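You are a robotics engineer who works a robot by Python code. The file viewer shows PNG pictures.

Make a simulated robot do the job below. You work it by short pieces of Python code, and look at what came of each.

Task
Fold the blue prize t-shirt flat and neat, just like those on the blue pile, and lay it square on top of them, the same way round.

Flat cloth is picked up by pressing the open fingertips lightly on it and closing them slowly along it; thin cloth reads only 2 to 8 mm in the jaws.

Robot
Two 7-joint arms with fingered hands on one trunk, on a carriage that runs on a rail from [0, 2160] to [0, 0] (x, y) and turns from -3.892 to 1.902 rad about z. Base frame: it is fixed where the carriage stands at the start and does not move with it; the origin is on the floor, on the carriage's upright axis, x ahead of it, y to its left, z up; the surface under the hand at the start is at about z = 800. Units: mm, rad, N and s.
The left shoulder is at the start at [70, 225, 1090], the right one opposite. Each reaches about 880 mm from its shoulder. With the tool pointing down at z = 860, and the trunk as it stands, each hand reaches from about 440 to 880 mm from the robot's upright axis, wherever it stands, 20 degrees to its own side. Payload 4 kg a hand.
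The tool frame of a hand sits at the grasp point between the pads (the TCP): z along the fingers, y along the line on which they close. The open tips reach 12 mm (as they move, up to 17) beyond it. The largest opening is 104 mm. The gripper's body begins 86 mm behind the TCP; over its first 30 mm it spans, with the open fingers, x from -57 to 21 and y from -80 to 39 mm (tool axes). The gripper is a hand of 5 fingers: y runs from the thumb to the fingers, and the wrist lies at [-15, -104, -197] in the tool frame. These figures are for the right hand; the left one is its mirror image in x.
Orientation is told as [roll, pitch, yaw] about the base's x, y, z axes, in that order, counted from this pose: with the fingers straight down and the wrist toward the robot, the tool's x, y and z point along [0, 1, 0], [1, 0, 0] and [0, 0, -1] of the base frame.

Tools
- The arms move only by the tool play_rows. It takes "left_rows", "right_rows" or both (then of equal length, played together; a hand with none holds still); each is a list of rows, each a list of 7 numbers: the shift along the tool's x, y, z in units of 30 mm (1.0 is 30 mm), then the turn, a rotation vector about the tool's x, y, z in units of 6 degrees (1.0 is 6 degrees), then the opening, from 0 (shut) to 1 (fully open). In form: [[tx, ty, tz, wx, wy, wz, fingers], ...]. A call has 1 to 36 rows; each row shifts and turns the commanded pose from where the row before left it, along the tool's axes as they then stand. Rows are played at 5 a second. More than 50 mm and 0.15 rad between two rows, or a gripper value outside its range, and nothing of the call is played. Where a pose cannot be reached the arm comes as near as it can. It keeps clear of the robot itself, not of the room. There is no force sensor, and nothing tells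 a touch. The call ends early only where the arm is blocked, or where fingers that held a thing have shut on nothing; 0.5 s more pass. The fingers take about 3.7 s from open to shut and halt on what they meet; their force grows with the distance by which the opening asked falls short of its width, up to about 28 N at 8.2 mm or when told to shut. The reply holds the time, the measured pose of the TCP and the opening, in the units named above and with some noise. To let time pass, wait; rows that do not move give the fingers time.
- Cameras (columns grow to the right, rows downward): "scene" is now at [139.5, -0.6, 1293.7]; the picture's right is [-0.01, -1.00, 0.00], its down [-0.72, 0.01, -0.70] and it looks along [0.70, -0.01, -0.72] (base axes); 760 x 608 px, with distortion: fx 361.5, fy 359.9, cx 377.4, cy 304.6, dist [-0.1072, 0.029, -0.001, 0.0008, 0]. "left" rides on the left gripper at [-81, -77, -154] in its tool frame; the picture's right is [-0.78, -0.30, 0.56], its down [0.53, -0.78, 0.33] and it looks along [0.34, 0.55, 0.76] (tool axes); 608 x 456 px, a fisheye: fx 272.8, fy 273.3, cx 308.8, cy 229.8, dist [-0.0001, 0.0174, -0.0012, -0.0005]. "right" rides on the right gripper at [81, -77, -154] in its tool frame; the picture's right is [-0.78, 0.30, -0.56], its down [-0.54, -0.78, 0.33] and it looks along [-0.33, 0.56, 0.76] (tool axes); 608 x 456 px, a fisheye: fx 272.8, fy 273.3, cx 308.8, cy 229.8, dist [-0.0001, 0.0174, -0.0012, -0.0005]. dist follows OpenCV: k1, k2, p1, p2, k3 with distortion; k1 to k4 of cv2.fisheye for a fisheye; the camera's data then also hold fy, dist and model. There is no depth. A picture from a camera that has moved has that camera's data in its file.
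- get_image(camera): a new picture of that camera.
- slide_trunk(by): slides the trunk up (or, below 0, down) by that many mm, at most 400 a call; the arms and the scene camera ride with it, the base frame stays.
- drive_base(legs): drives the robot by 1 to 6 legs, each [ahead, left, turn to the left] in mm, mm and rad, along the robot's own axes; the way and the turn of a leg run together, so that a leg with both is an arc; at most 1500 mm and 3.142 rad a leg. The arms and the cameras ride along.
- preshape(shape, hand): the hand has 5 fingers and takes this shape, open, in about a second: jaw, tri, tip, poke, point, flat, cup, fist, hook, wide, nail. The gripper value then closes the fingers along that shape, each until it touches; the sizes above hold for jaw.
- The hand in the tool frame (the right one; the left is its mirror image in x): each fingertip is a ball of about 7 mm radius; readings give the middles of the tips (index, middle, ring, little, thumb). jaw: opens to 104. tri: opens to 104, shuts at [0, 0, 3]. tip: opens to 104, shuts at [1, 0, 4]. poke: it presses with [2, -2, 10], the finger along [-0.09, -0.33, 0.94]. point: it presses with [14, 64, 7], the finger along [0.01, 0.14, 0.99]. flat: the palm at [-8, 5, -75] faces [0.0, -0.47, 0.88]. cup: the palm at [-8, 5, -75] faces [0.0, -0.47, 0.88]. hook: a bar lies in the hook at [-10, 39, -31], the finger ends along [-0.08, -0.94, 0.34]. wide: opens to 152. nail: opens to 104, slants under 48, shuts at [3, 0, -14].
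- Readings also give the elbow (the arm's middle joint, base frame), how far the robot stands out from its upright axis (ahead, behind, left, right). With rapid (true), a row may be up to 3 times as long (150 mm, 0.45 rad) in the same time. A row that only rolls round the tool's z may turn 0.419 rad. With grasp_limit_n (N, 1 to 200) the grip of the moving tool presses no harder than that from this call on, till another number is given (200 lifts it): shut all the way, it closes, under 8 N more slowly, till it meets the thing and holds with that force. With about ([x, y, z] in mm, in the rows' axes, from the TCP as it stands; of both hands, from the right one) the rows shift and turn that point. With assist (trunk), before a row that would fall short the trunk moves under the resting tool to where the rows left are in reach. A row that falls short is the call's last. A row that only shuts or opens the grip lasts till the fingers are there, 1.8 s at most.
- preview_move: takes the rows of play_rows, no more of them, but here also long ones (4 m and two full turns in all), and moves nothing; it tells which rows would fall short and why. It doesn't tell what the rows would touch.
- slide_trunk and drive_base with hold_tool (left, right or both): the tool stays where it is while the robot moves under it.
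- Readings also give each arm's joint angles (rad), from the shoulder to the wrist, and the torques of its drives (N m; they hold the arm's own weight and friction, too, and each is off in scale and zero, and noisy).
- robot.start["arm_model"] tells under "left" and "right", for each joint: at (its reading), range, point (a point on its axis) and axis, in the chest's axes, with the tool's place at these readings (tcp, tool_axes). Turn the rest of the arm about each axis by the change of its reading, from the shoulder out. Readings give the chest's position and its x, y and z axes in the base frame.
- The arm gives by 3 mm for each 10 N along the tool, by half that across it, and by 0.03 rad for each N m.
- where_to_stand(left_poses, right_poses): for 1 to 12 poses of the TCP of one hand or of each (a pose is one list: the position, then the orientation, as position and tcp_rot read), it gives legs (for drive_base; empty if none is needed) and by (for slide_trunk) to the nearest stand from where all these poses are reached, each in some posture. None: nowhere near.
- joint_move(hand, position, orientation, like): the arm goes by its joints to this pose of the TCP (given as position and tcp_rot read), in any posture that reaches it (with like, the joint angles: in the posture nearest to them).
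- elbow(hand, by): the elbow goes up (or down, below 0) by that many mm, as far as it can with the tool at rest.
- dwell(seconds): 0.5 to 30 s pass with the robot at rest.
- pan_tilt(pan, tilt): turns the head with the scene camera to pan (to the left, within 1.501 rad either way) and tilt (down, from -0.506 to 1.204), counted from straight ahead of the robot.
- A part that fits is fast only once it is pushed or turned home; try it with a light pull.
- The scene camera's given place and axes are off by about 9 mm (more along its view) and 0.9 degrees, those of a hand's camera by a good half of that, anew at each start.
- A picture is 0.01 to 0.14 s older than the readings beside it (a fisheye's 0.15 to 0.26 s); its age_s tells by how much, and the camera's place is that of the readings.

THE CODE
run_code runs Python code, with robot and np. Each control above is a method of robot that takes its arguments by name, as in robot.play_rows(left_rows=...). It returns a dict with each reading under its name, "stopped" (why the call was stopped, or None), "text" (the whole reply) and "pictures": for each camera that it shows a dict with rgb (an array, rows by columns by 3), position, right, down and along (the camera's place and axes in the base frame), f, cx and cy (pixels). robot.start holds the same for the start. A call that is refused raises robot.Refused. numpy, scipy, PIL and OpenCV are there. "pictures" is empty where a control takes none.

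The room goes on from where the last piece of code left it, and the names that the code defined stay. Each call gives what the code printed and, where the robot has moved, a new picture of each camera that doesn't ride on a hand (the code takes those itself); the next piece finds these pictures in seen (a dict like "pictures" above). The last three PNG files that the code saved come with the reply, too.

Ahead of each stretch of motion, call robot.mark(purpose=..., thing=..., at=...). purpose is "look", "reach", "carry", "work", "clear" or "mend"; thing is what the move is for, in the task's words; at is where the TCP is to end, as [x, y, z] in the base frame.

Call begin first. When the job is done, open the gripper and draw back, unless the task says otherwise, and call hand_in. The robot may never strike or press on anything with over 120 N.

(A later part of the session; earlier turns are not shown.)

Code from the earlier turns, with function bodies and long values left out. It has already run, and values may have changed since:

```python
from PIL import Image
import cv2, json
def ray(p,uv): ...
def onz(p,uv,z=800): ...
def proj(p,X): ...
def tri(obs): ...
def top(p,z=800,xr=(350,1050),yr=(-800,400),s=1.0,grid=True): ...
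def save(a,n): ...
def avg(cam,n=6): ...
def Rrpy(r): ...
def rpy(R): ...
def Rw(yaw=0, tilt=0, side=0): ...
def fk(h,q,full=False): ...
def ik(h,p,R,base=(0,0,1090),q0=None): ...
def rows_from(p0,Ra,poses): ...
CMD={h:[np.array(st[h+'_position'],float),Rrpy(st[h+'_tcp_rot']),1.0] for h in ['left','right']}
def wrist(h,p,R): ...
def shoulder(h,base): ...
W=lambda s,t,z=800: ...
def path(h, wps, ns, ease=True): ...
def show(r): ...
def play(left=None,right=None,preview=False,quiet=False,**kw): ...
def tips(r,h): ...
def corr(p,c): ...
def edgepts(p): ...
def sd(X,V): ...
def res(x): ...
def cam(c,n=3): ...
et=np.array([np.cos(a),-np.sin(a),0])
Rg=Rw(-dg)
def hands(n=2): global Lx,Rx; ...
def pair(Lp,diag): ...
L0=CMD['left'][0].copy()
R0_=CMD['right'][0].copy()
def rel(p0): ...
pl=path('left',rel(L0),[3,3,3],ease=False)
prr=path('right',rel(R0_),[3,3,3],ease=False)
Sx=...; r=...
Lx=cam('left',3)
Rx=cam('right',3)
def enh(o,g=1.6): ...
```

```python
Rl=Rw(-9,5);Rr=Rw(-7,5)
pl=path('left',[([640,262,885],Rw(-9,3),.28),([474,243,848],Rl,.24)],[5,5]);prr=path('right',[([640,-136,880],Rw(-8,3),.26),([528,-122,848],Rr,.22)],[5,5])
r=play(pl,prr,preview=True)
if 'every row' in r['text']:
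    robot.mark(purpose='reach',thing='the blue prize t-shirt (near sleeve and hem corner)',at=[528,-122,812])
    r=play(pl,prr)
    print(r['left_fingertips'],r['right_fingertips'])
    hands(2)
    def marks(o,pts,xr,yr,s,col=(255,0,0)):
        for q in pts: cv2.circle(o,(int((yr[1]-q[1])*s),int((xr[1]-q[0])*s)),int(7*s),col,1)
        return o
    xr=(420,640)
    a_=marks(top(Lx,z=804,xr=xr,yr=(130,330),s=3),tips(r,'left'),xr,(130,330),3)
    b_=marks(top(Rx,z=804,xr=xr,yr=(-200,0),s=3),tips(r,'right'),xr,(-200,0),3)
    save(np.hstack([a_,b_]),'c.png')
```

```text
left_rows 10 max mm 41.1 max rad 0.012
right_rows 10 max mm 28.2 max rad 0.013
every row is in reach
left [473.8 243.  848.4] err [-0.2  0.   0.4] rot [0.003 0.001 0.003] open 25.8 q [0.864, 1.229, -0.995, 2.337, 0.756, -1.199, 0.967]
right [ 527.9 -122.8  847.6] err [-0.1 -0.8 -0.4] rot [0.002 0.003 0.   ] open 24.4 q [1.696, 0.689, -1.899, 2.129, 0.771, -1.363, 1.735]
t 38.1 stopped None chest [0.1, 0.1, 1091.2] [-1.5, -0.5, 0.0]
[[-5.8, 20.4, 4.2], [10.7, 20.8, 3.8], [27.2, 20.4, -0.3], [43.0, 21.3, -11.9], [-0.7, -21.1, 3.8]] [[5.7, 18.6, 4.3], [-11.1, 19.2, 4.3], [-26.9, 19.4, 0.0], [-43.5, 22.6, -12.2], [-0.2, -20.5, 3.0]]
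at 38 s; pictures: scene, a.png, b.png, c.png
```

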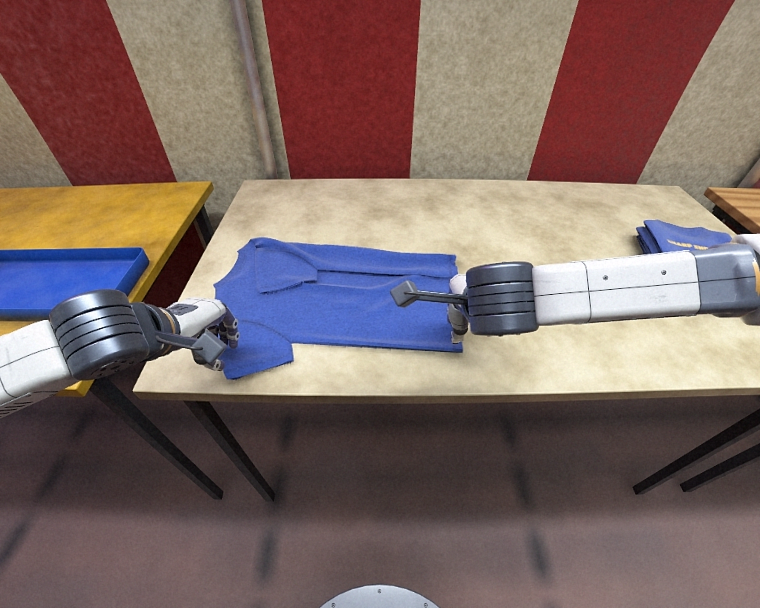

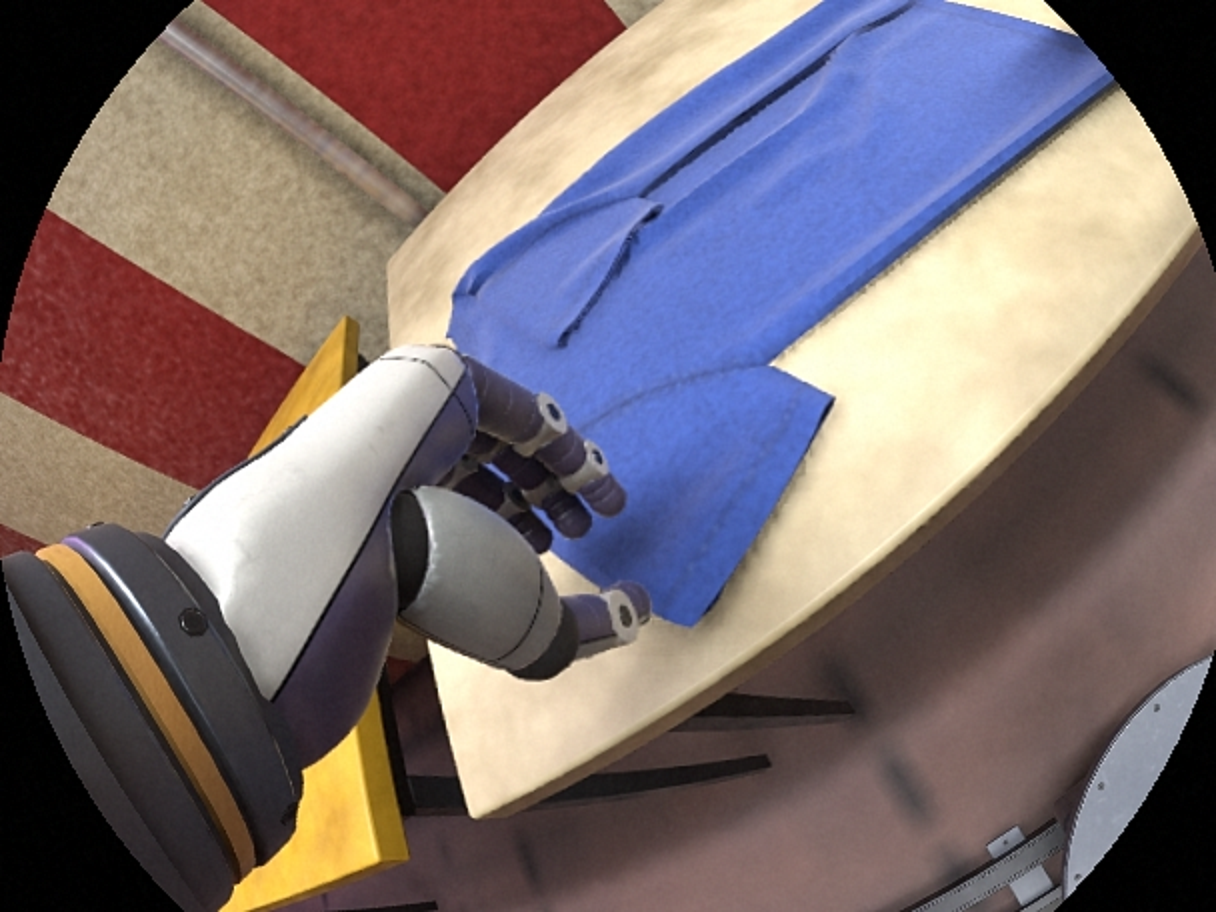

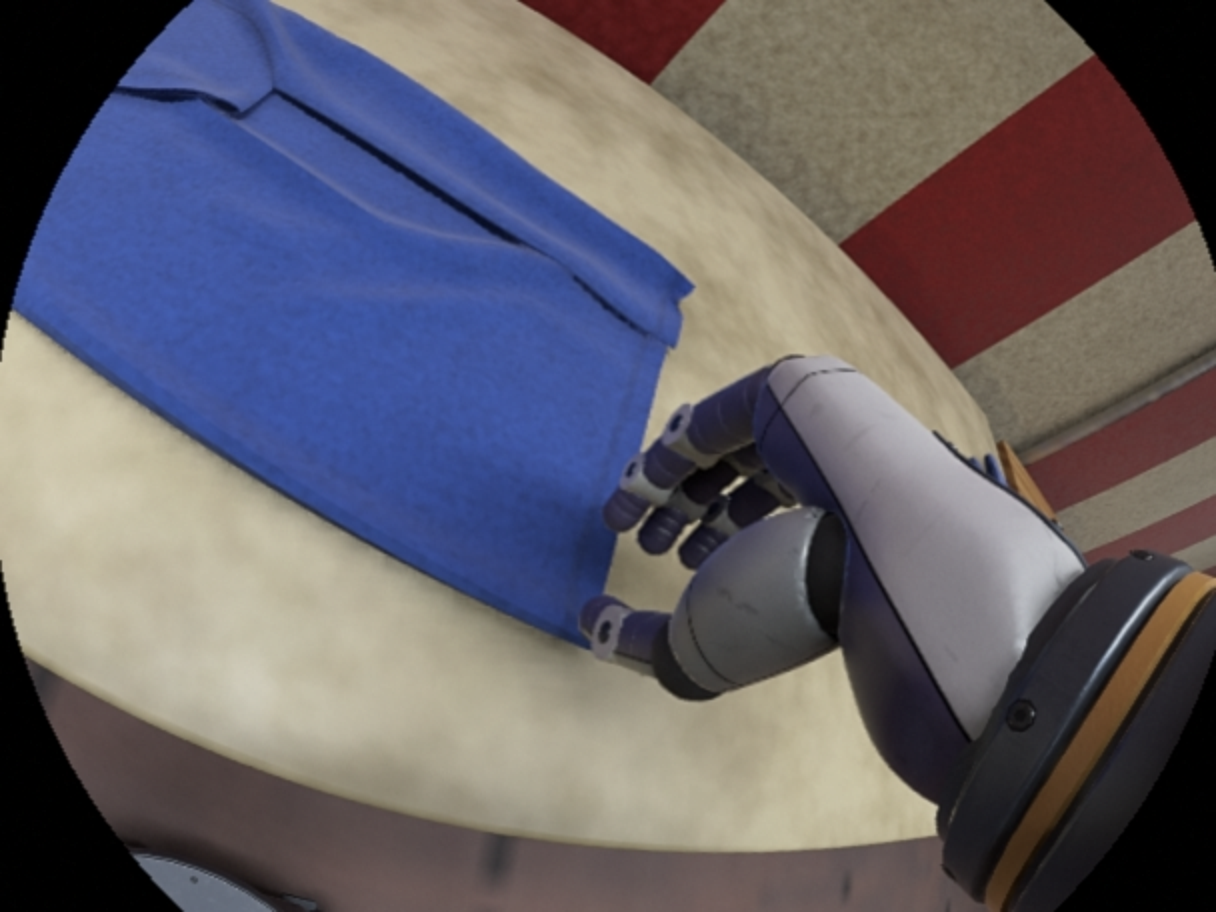

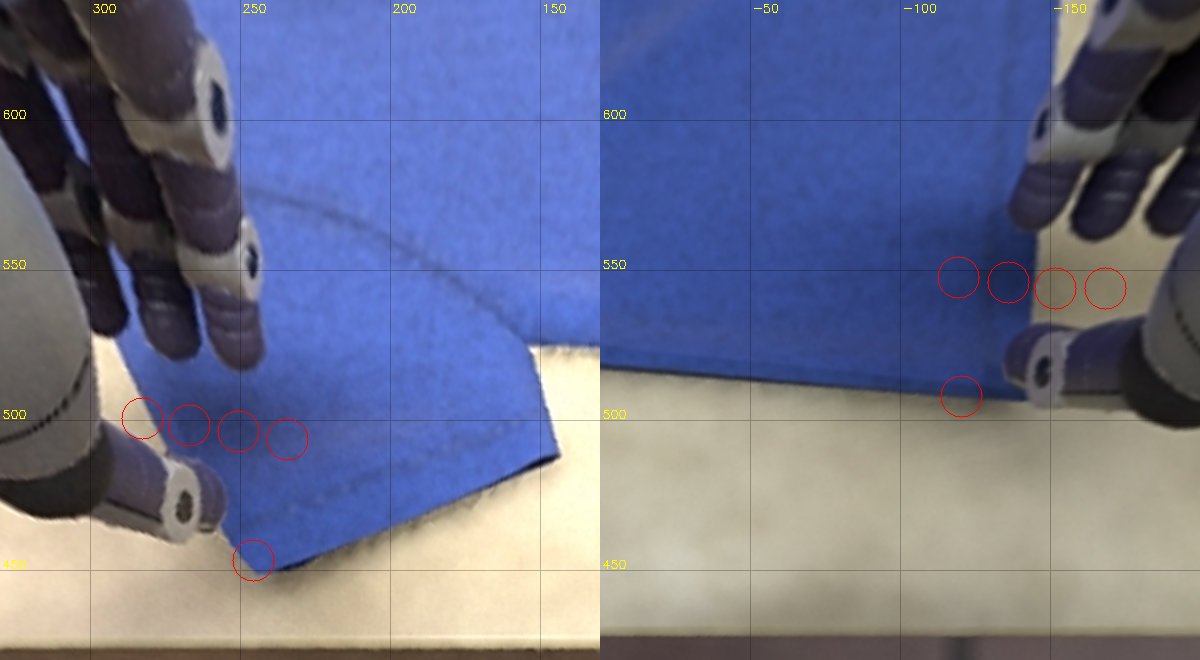

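```python
pL=np.array([471,239.5,809.5]);pR=np.array([524,-122,809.5])
robot.mark(purpose='reach',thing='the blue prize t-shirt (near sleeve and hem corner)',at=[float(v) for v in pR])
pl=path('left',[(pL+[0,0,12],Rl,.24),(pL,Rl,.24)],[2,2],ease=False);prr=path('right',[(pR+[0,0,12],Rr,.22),(pR,Rr,.22)],[2,2],ease=False)
r=play(pl,prr)
robot.mark(purpose='work',thing='the blue prize t-shirt (pinch the near side)',at=[float(v) for v in pR+5*et])
pl=path('left',[(pL+7*et,Rl,0),(pL+7*et,Rl,0)],[6,1],ease=False);prr=path('right',[(pR+7*et,Rr,0),(pR+7*et,Rr,0)],[6,1],ease=False)
r=play(pl,prr)
print(r['left_fingertips'],r['right_fingertips'])
def zoom(n=1,box=(230,190,410,340)):
    global Lx,Rx
    Lx=cam('left',n);Rx=cam('right',n)
    b2=(608-box[2],box[1],608-box[0],box[3])
    w=600;h=int(w*(box[3]-box[1])/(box[2]-box[0]))
    a_=np.array(Image.fromarray(Lx['rgb']).crop(box).resize((w,h),Image.BICUBIC));b_=np.array(Image.fromarray(Rx['rgb']).crop(b2).resize((w,h),Image.BICUBIC))
    b_=np.clip(b_*1.4,0,255).astype(np.uint8)
    c_=np.hstack([np.array(Image.fromarray(Lx['rgb']).resize((600,450))),np.array(Image.fromarray(Rx['rgb']).resize((600,450)))])
    save(np.vstack([c_,np.hstack([a_,b_])]),'a.png')
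zoom()
```

```text
left [469.9 239.3 813. ] err [-1.1 -0.2  3.5] rot [ 0.003 -0.     0.002] open 25.2 q [0.78, 1.21, -1.035, 2.316, 0.635, -1.141, 1.005]
right [ 523.4 -121.9  813.3] err [-0.6  0.1  3.8] rot [0.004 0.003 0.003] open 24.9 q [1.616, 0.677, -1.927, 2.112, 0.677, -1.347, 1.773]
t 39.5 stopped None chest [-1.5, -0.1, 1091.5] [-1.5, -0.5, 0.0]
left [477.  238.  809.8] err [-0.9 -0.4  0.3] rot [0.003 0.003 0.003] open 2.0 q [0.785, 1.19, -1.037, 2.293, 0.635, -1.145, 0.995]
right [ 531.  -123.1  812.3] err [ 0.1 -0.   2.8] rot [ 0.003 -0.     0.   ] open 2.6 q [1.613, 0.675, -1.923, 2.093, 0.675, -1.335, 1.763]
t 41.6 stopped None chest [-0.6, -0.1, 1091.2] [-1.5, -0.5, 0.0]
[[-8.7, -2.5, -1.3], [11.0, 3.8, 0.8], [26.9, 4.0, -0.1], [42.5, 5.4, -12.1], [-1.7, 15.1, -8.2]] [[9.5, 7.6, 4.2], [-11.1, 6.5, 2.7], [-27.9, 2.7, 0.3], [-42.7, 4.8, -12.2], [1.3, 2.8, -1.4]]
at 42 s; pictures: scene, a.png
```

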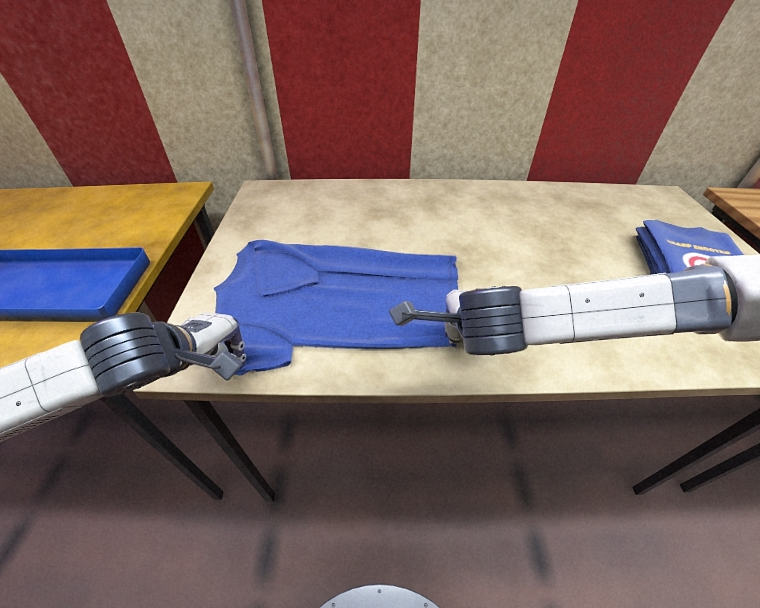

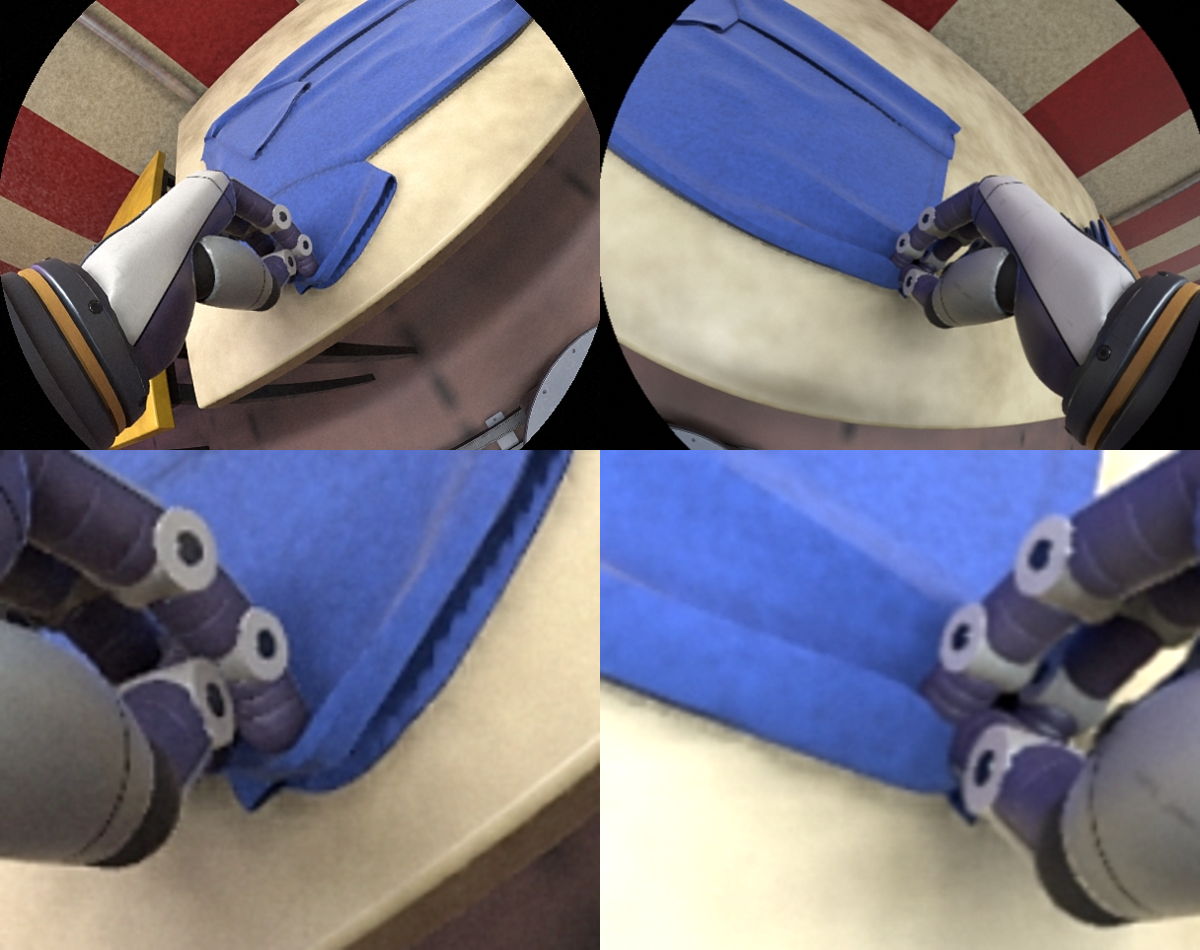

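```python
robot.mark(purpose='work',thing='the blue prize t-shirt (lift the near side)',at=[float(v) for v in pR+10*et+[0,0,22]])
pl=path('left',[(pL+10*et+[0,0,22],Rl,0)],[2],ease=False);prr=path('right',[(pR+10*et+[0,0,22],Rr,0)],[2],ease=False)
r=play(pl,prr)
print(r['left_fingertips'],r['right_fingertips'])
zoom()
```

```text
left [480.7 238.3 831.4] err [-0.2  0.3 -0.1] rot [0.003 0.003 0.003] open 0.0 q [0.833, 1.19, -1.007, 2.304, 0.705, -1.189, 0.97]
right [ 533.7 -123.5  831.4] err [-0.2  0.  -0.1] rot [0.    0.001 0.001] open 2.0 q [1.665, 0.681, -1.915, 2.1, 0.735, -1.34, 1.74]
t 43.1 stopped None chest [0.2, 0.2, 1090.5] [-1.5, -0.5, 0.0]
[[-7.1, 3.3, 3.8], [10.9, -3.5, 2.1], [26.8, 0.0, 0.5], [43.5, 1.7, -11.5], [0.4, 13.6, -3.3]] [[4.8, 8.5, 4.0], [-11.3, 9.1, 3.7], [-28.2, 2.6, 0.1], [-43.5, 3.9, -12.4], [-1.4, 1.1, -1.7]]
at 43 s; pictures: scene, a.png
```

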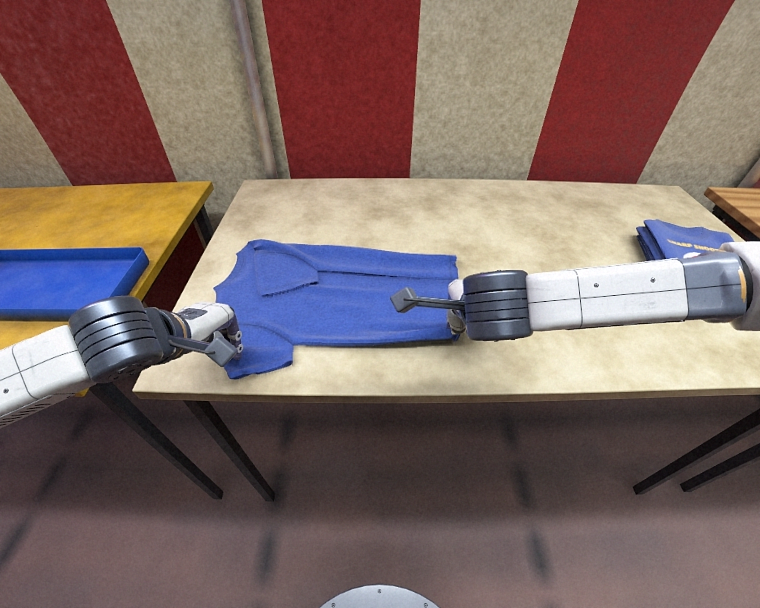

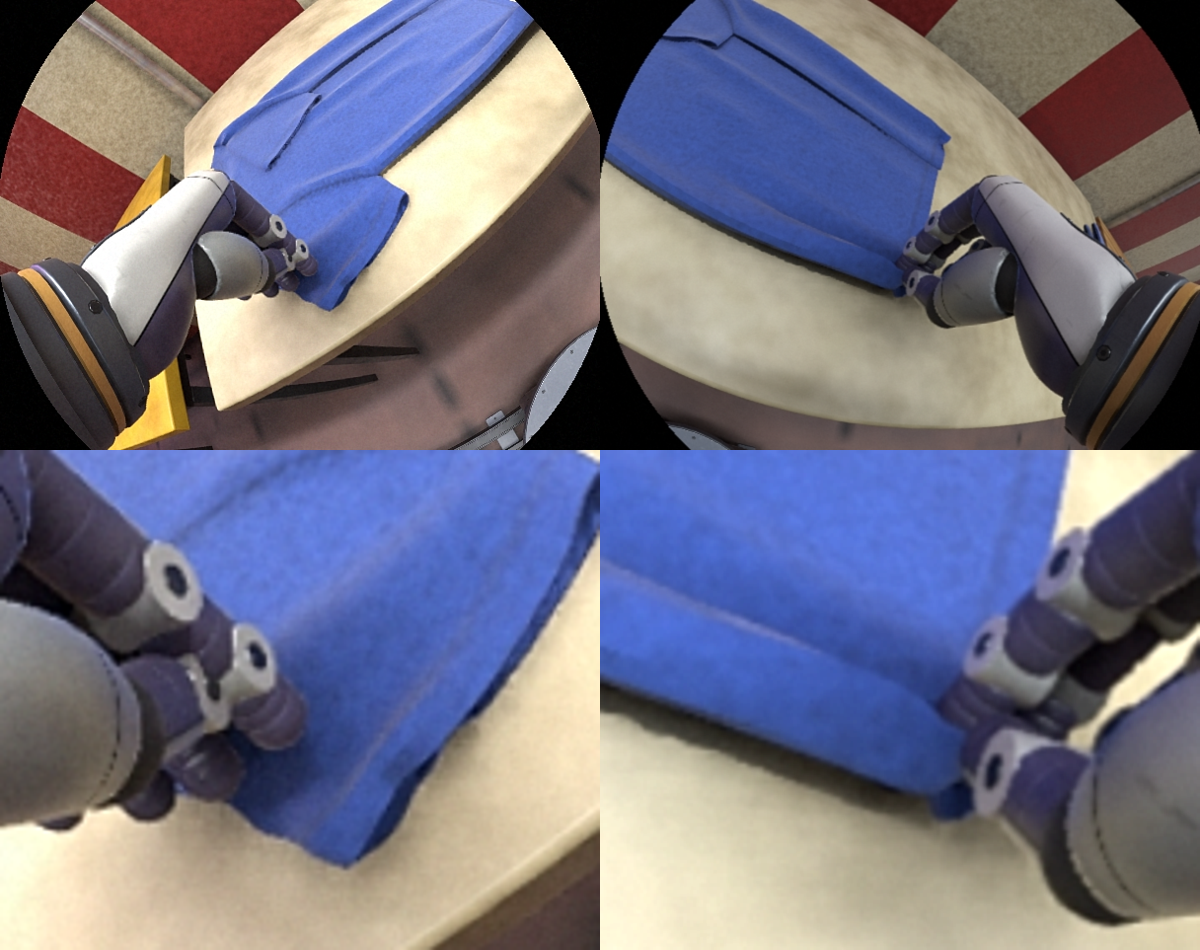

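```python
Lx=cam('left',3)
save(top(Lx,z=805,xr=(420,680),yr=(90,350),s=3.5),'c.png')
```

```text
at 44 s; pictures: c.png
```

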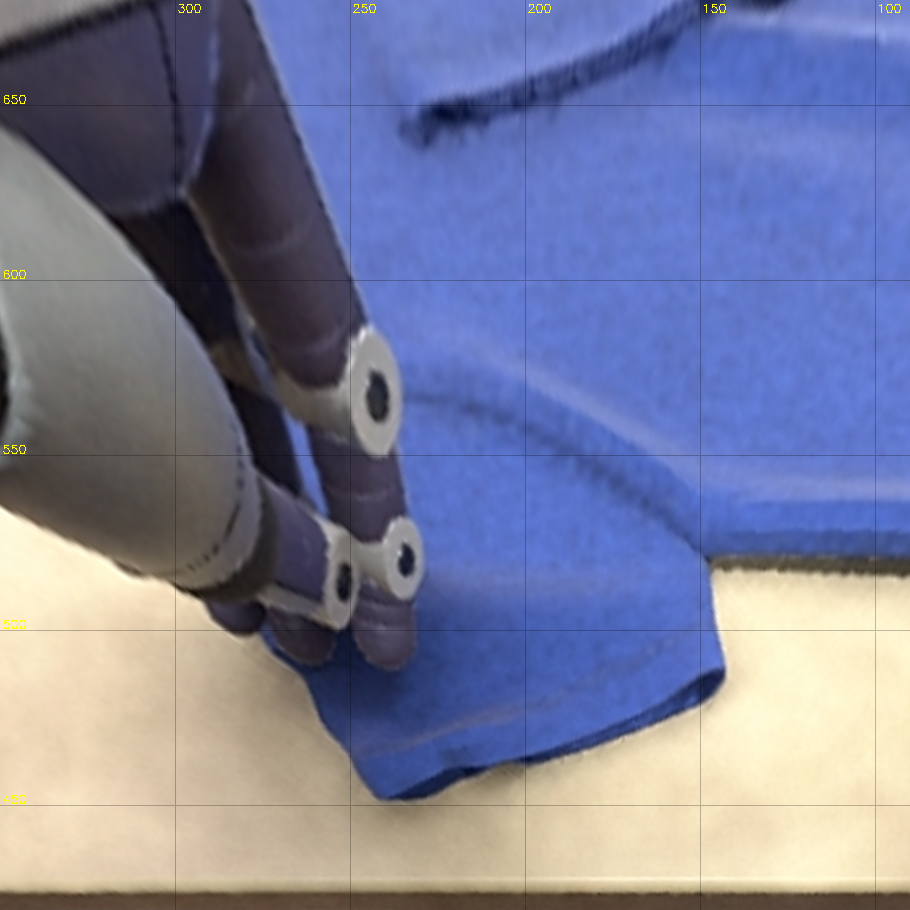

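```python
Rl=Rw(-9,0);pL=np.array([491,232.5,810.5])
robot.mark(purpose='mend',thing='the blue prize t-shirt (missed sleeve tip)',at=[float(v) for v in pL])
pl=path('left',[(pL+[0,0,21],Rl,.36),(pL+[0,0,12],Rl,.36),(pL,Rl,.36),(pL+[0,0,.01],Rl,.36),(pL+[4,-.6,0],Rl,0),(pL+[4,-.6,0],Rl,0)],[7,1,2,1,9,1],ease=False)
r=play(pl,None,grasp_limit_n=14)
print(r['left_fingertips'],r['right_fingertips'])
zoom()
```

```text
left [494.2 231.8 811.9] err [-0.8 -0.1  1.4] rot [-0.005 -0.001  0.003] open 9.9 q [0.852, 1.105, -1.023, 2.199, 0.766, -1.229, 0.909]
right [ 533.4 -123.7  831.5] err [-0.5 -0.2  0. ] rot [0.002 0.001 0.001] open 2.0 q [1.665, 0.681, -1.915, 2.1, 0.733, -1.34, 1.74]
t 49.7 stopped None chest [-0.2, -0.1, 1090.6] [-1.5, -0.5, 0.0]
[[-5.4, 11.9, 2.8], [10.9, 9.7, 1.1], [27.3, 9.5, 0.1], [42.9, 10.9, -11.9], [-2.7, -1.6, -0.6]] [[4.8, 8.5, 4.0], [-11.3, 9.1, 3.7], [-28.2, 2.6, 0.1], [-43.5, 3.9, -12.4], [-1.4, 1.1, -1.7]]
at 50 s; pictures: scene, a.png
```

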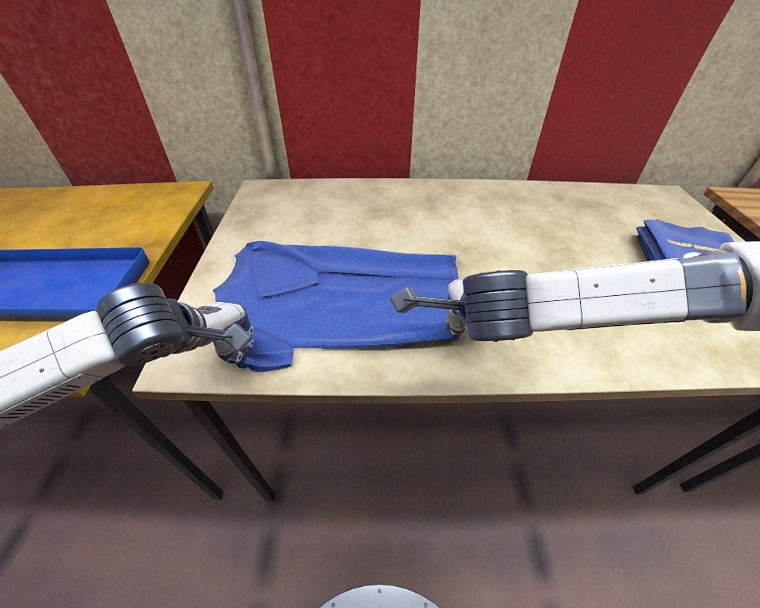

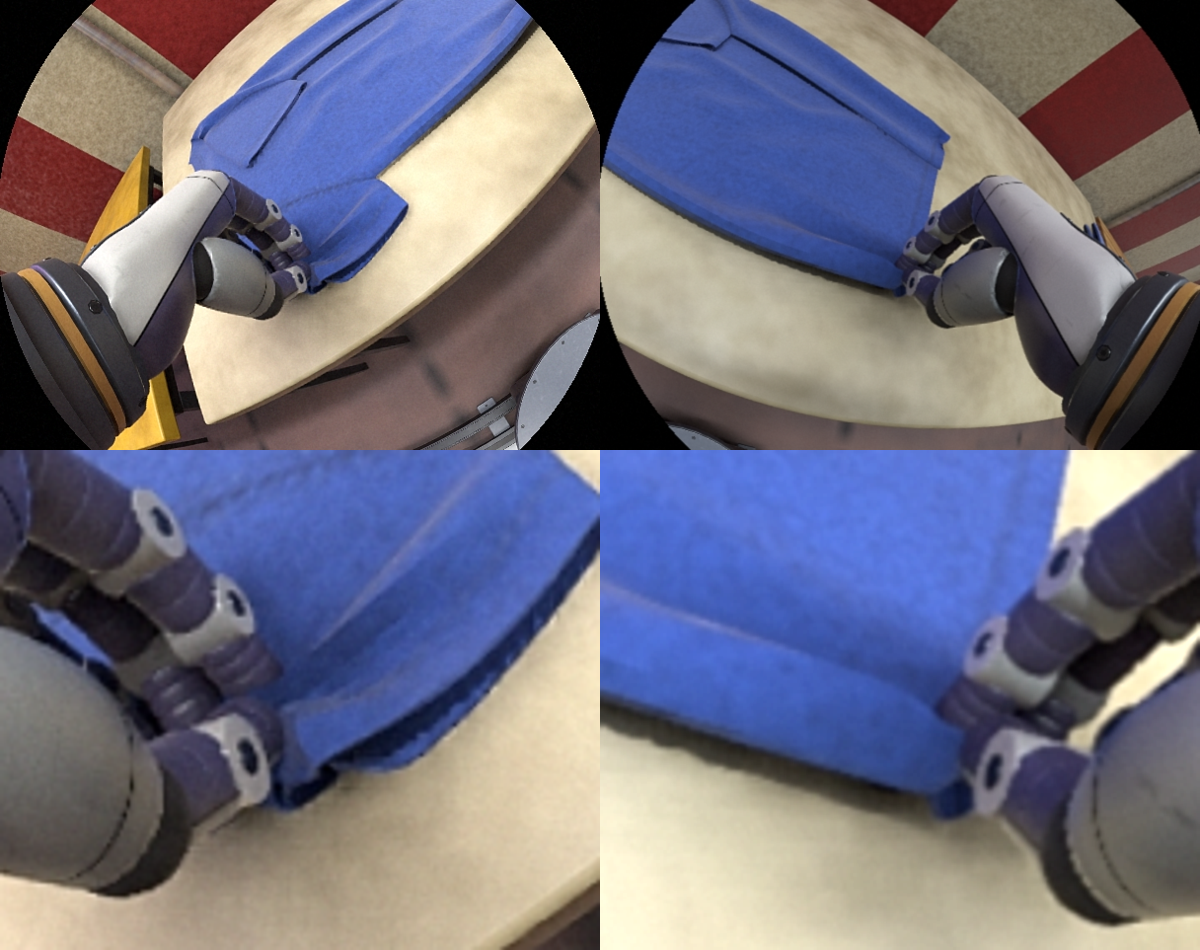

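```python
Sx=cam('scene',3);Lx=cam('left',2);Rx=cam('right',2)
save(top(Sx,z=804,xr=(400,900),yr=(-250,420),s=1.8),'c.png')
save(top(Lx,z=804,xr=(400,900),yr=(-250,420),s=1.8),'a.png')
```

```text
at 50 s; pictures: c.png, a.png
```

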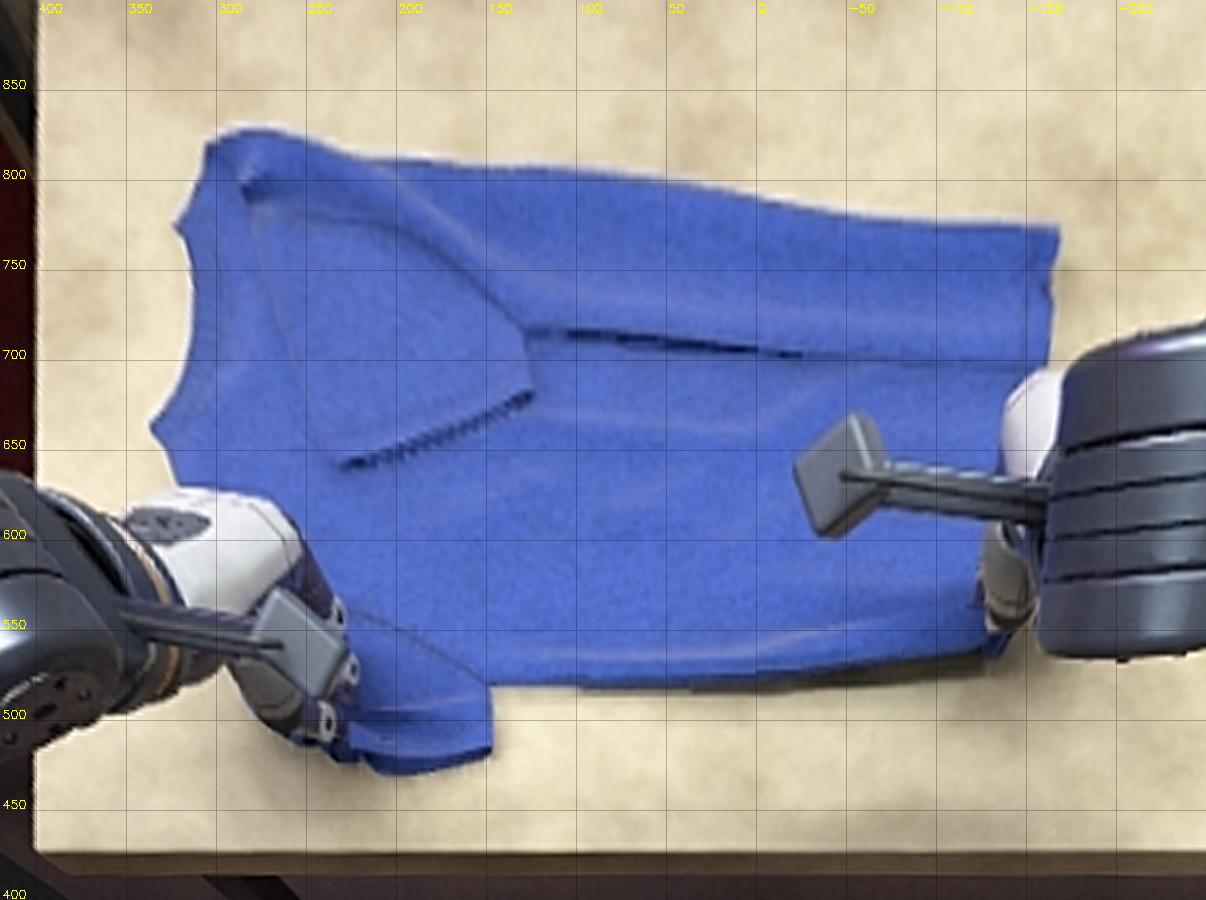

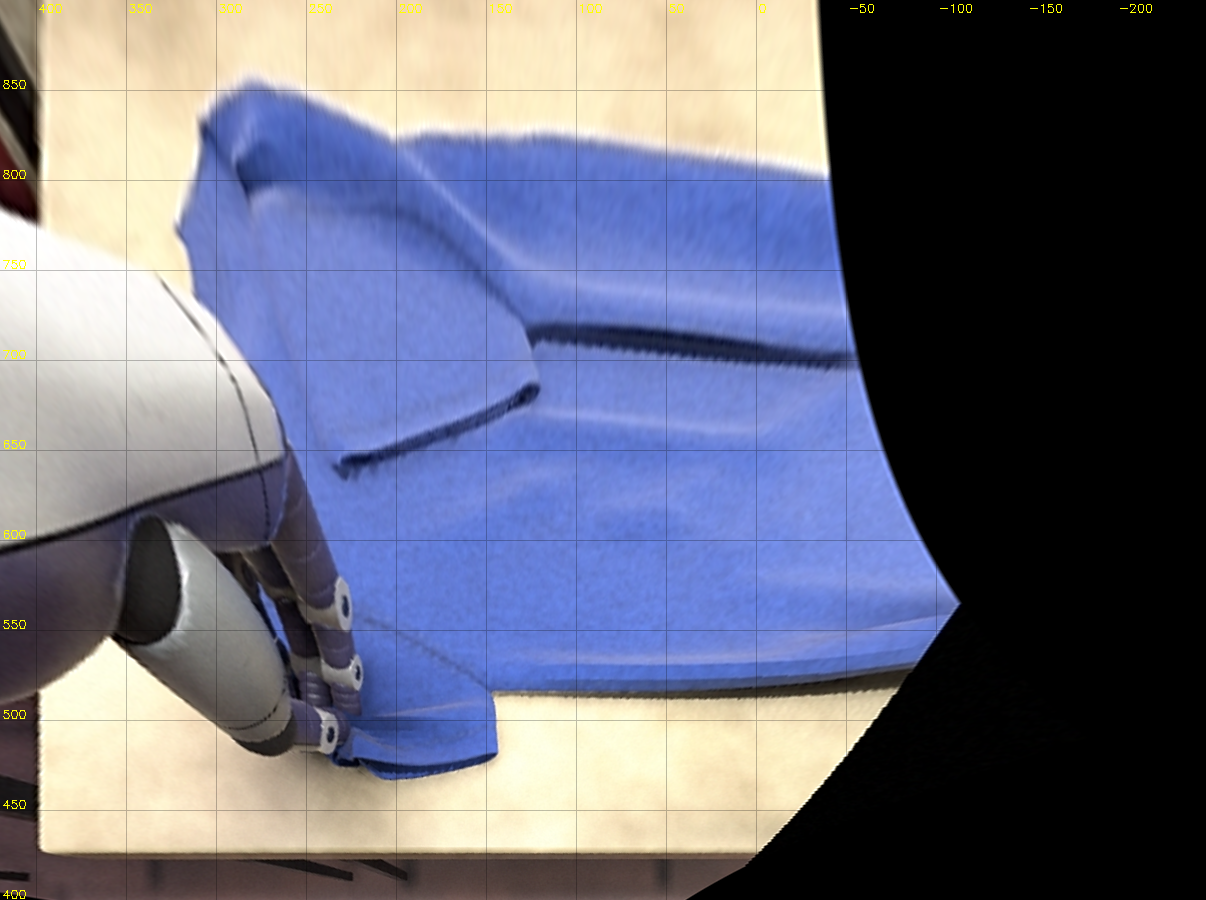

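```python
wl=[([525,229,866],Rw(-8,0),0),([598,222,908],Rw(-7,-8),0),([665,216,886],Rw(-6,-16),0),([703,212,834],Rw(-6,-22),0)]
wr=[([545,-125,842],Rw(-7,2),0),([570,-127,851],Rw(-7,-7),0),([592,-129,844],Rw(-6,-16),0),([604,-130,830],Rw(-6,-22),0)]
pl=path('left',wl,[4,4,4,4]);prr=path('right',wr,[4,4,4,4])
r=play(pl,prr,preview=True)
if 'every row' in r['text']:
    robot.mark(purpose='work',thing='the blue prize t-shirt (second side fold)',at=[604,-130,830])
    r=play(pl,prr)
    zoom();Sx=cam('scene',3)
    save(top(Sx,z=808,xr=(400,900),yr=(-250,420),s=1.8),'c.png')
```

```text
left_rows 16 max mm 26.0 max rad 0.039
right_rows 16 max mm 8.2 max rad 0.044
every row is in reach
left [702.6 211.9 833.4] err [-0.4 -0.1 -0.6] rot [-0.002 -0.004 -0.002] open 9.3 q [1.309, 0.394, -1.068, 0.899, 1.051, -1.466, 0.302]
right [ 604.  -130.2  830.1] err [ 0.  -0.2  0.1] rot [-0.002 -0.004  0.002] open 0.3 q [1.648, 0.532, -1.801, 1.468, 1.419, -1.257, 1.08]
t 53.5 stopped None chest [-0.2, 0.1, 1089.9] [-1.5, -0.5, 0.0]
at 54 s; pictures: scene, a.png, c.png
```

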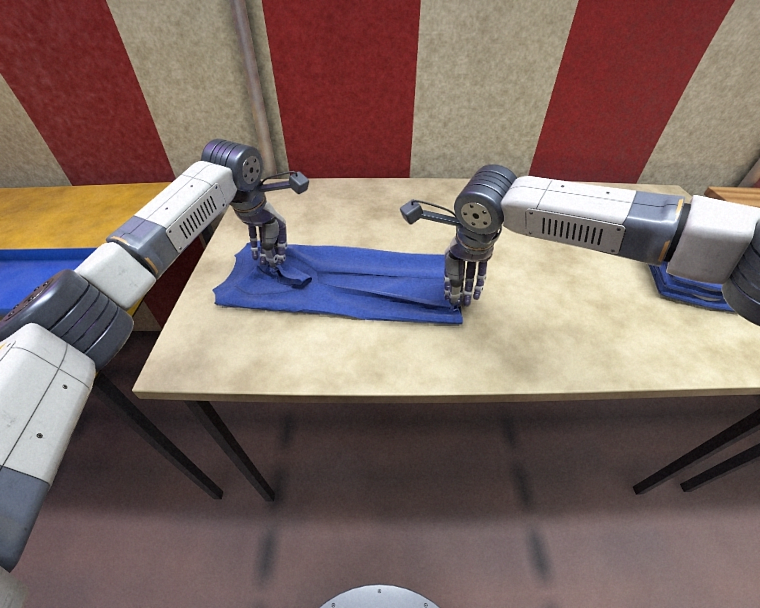

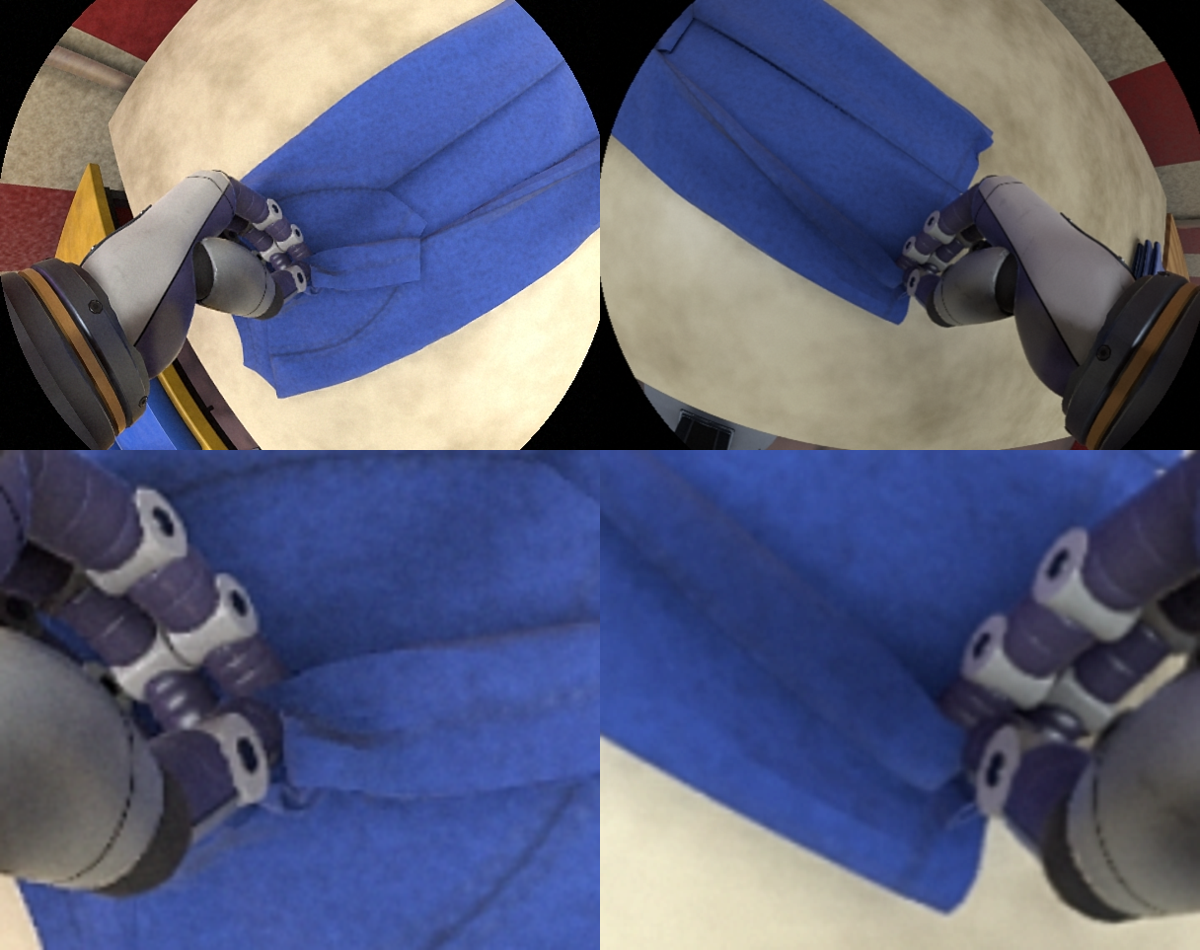

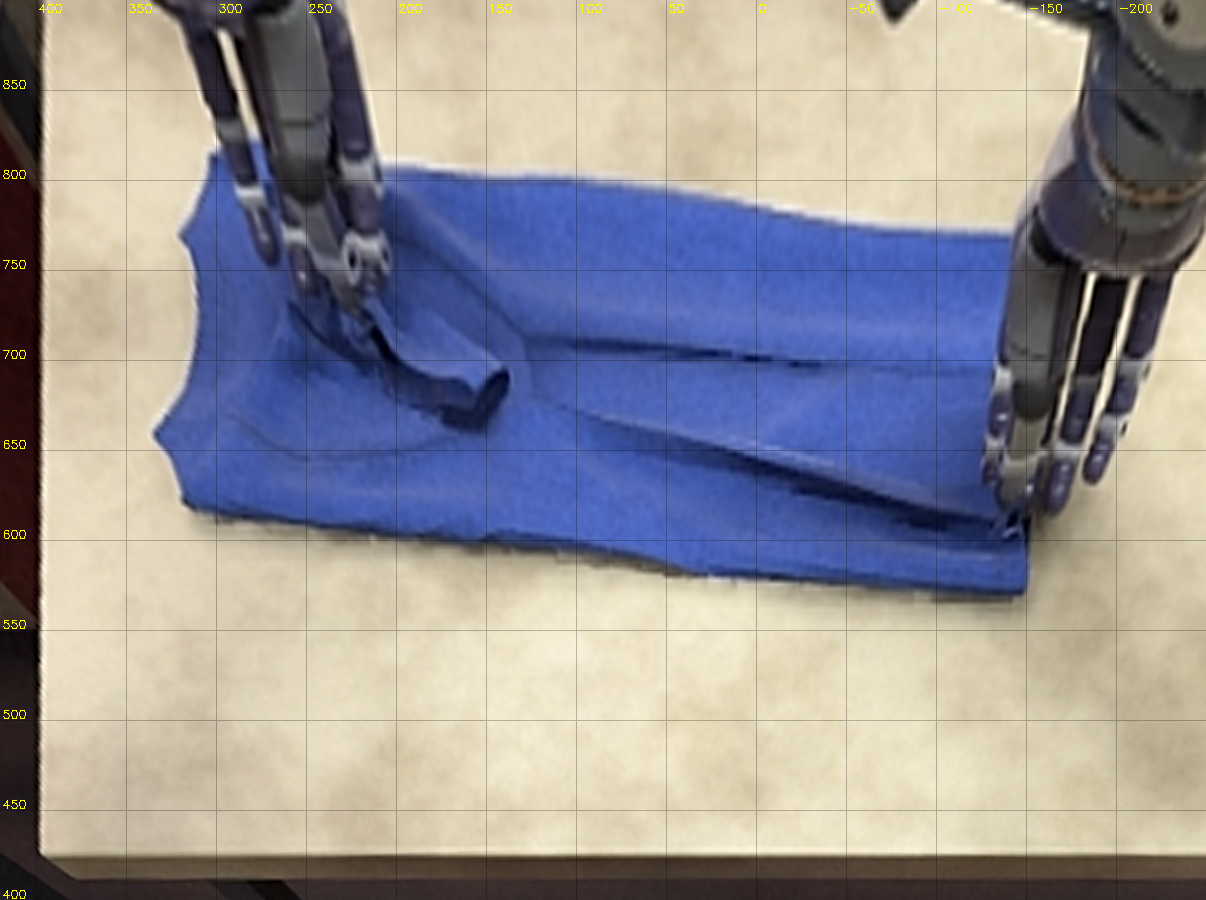

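```python
e6=np.array([np.cos(np.radians(6)),-np.sin(np.radians(6)),0])
def rel2(p0,d): 
    return [(p0+d*e6+[0,0,1],Rw(-6,-34),0),(p0+(d+12)*e6+[0,0,6],Rw(-6,-34),.25),(p0+(d+30)*e6+[0,0,5],Rw(-6,-10),.27),(p0+(d+62)*e6+[0,0,2],Rw(-6,12),.27),(p0+(d+70)*e6+[0,0,35],Rw(-6,8),.3)]
pl=path('left',rel2(CMD['left'][0],7),[2,4,3,3,2],ease=False);prr=path('right',rel2(CMD['right'][0],9),[2,4,3,3,2],ease=False)
r=play(pl,prr,preview=True)
if 'every row' in r['text']:
    robot.mark(purpose='work',thing='the blue prize t-shirt (lay the flap flat)',at=[float(v) for v in prr[5][0]])
    r=play(pl[:6],prr[:6]);PL_,PR_=pl[6:],prr[6:]
    zoom();Sx=cam('scene',3)
    save(top(Sx,z=808,xr=(400,900),yr=(-250,420),s=1.8),'c.png')
```

```text
left_rows 14 max mm 22.6 max rad 0.14
right_rows 14 max mm 22.6 max rad 0.14
left hand would fall short: row 5, 6 (row 5: the arm is stretched; short by 5.0 mm and 0.0 rad; another posture of the arm reaches the last pose; with assist the robot looks for a place from which the rows are in reach)
at 54 s; pictures: scene
```

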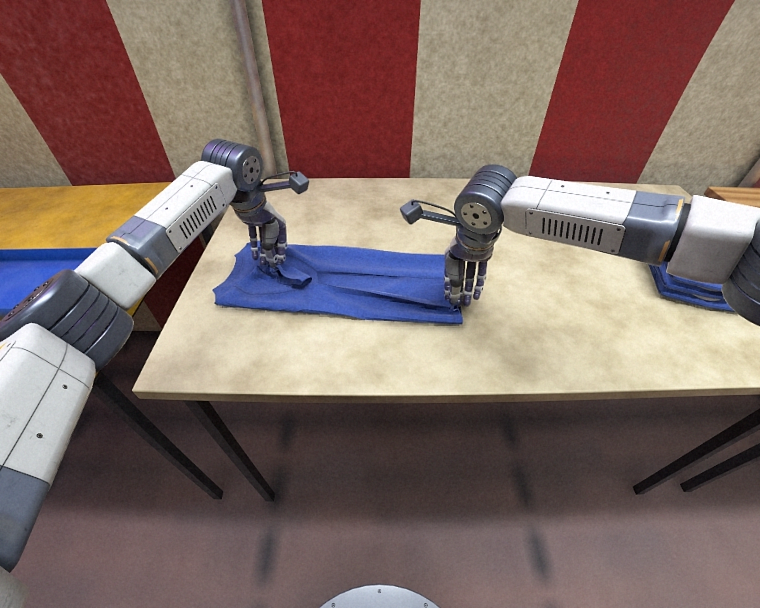

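```python
def rel2(p0,d,tl): 
    return [(p0+d*e6+[0,0,1],Rw(-6,tl),0),(p0+(d+12)*e6+[0,0,5],Rw(-6,tl),.25)]
pl=path('left',rel2(CMD['left'][0],7,-26),[2,4],ease=False);prr=path('right',rel2(CMD['right'][0],9,-34),[2,4],ease=False)
r=play(pl,prr,preview=True)
if 'every row' in r['text']:
    robot.mark(purpose='work',thing='the blue prize t-shirt (lay the flap flat)',at=[float(v) for v in prr[5][0]])
    r=play(pl,prr)
    zoom();Sx=cam('scene',3)
    save(top(Sx,z=808,xr=(400,900),yr=(-250,420),s=1.8),'c.png')
```

```text
left_rows 6 max mm 3.6 max rad 0.035
right_rows 6 max mm 4.8 max rad 0.105
every row is in reach
left [721.8 210.4 838.4] err [-0.1  0.4 -0.6] rot [-0.002 -0.002  0.001] open 23.8 q [1.401, 0.236, -1.072, 0.546, 1.066, -1.466, 0.143]
right [ 625.4 -132.9  835.1] err [ 0.5 -0.7  0.1] rot [-0.    -0.001  0.002] open 26.7 q [1.6, 0.4, -1.74, 1.107, 1.627, -1.405, 0.806]
t 55.3 stopped None chest [0.1, 0.1, 1089.9] [-1.5, -0.5, 0.0]
at 55 s; pictures: scene, a.png, c.png
```

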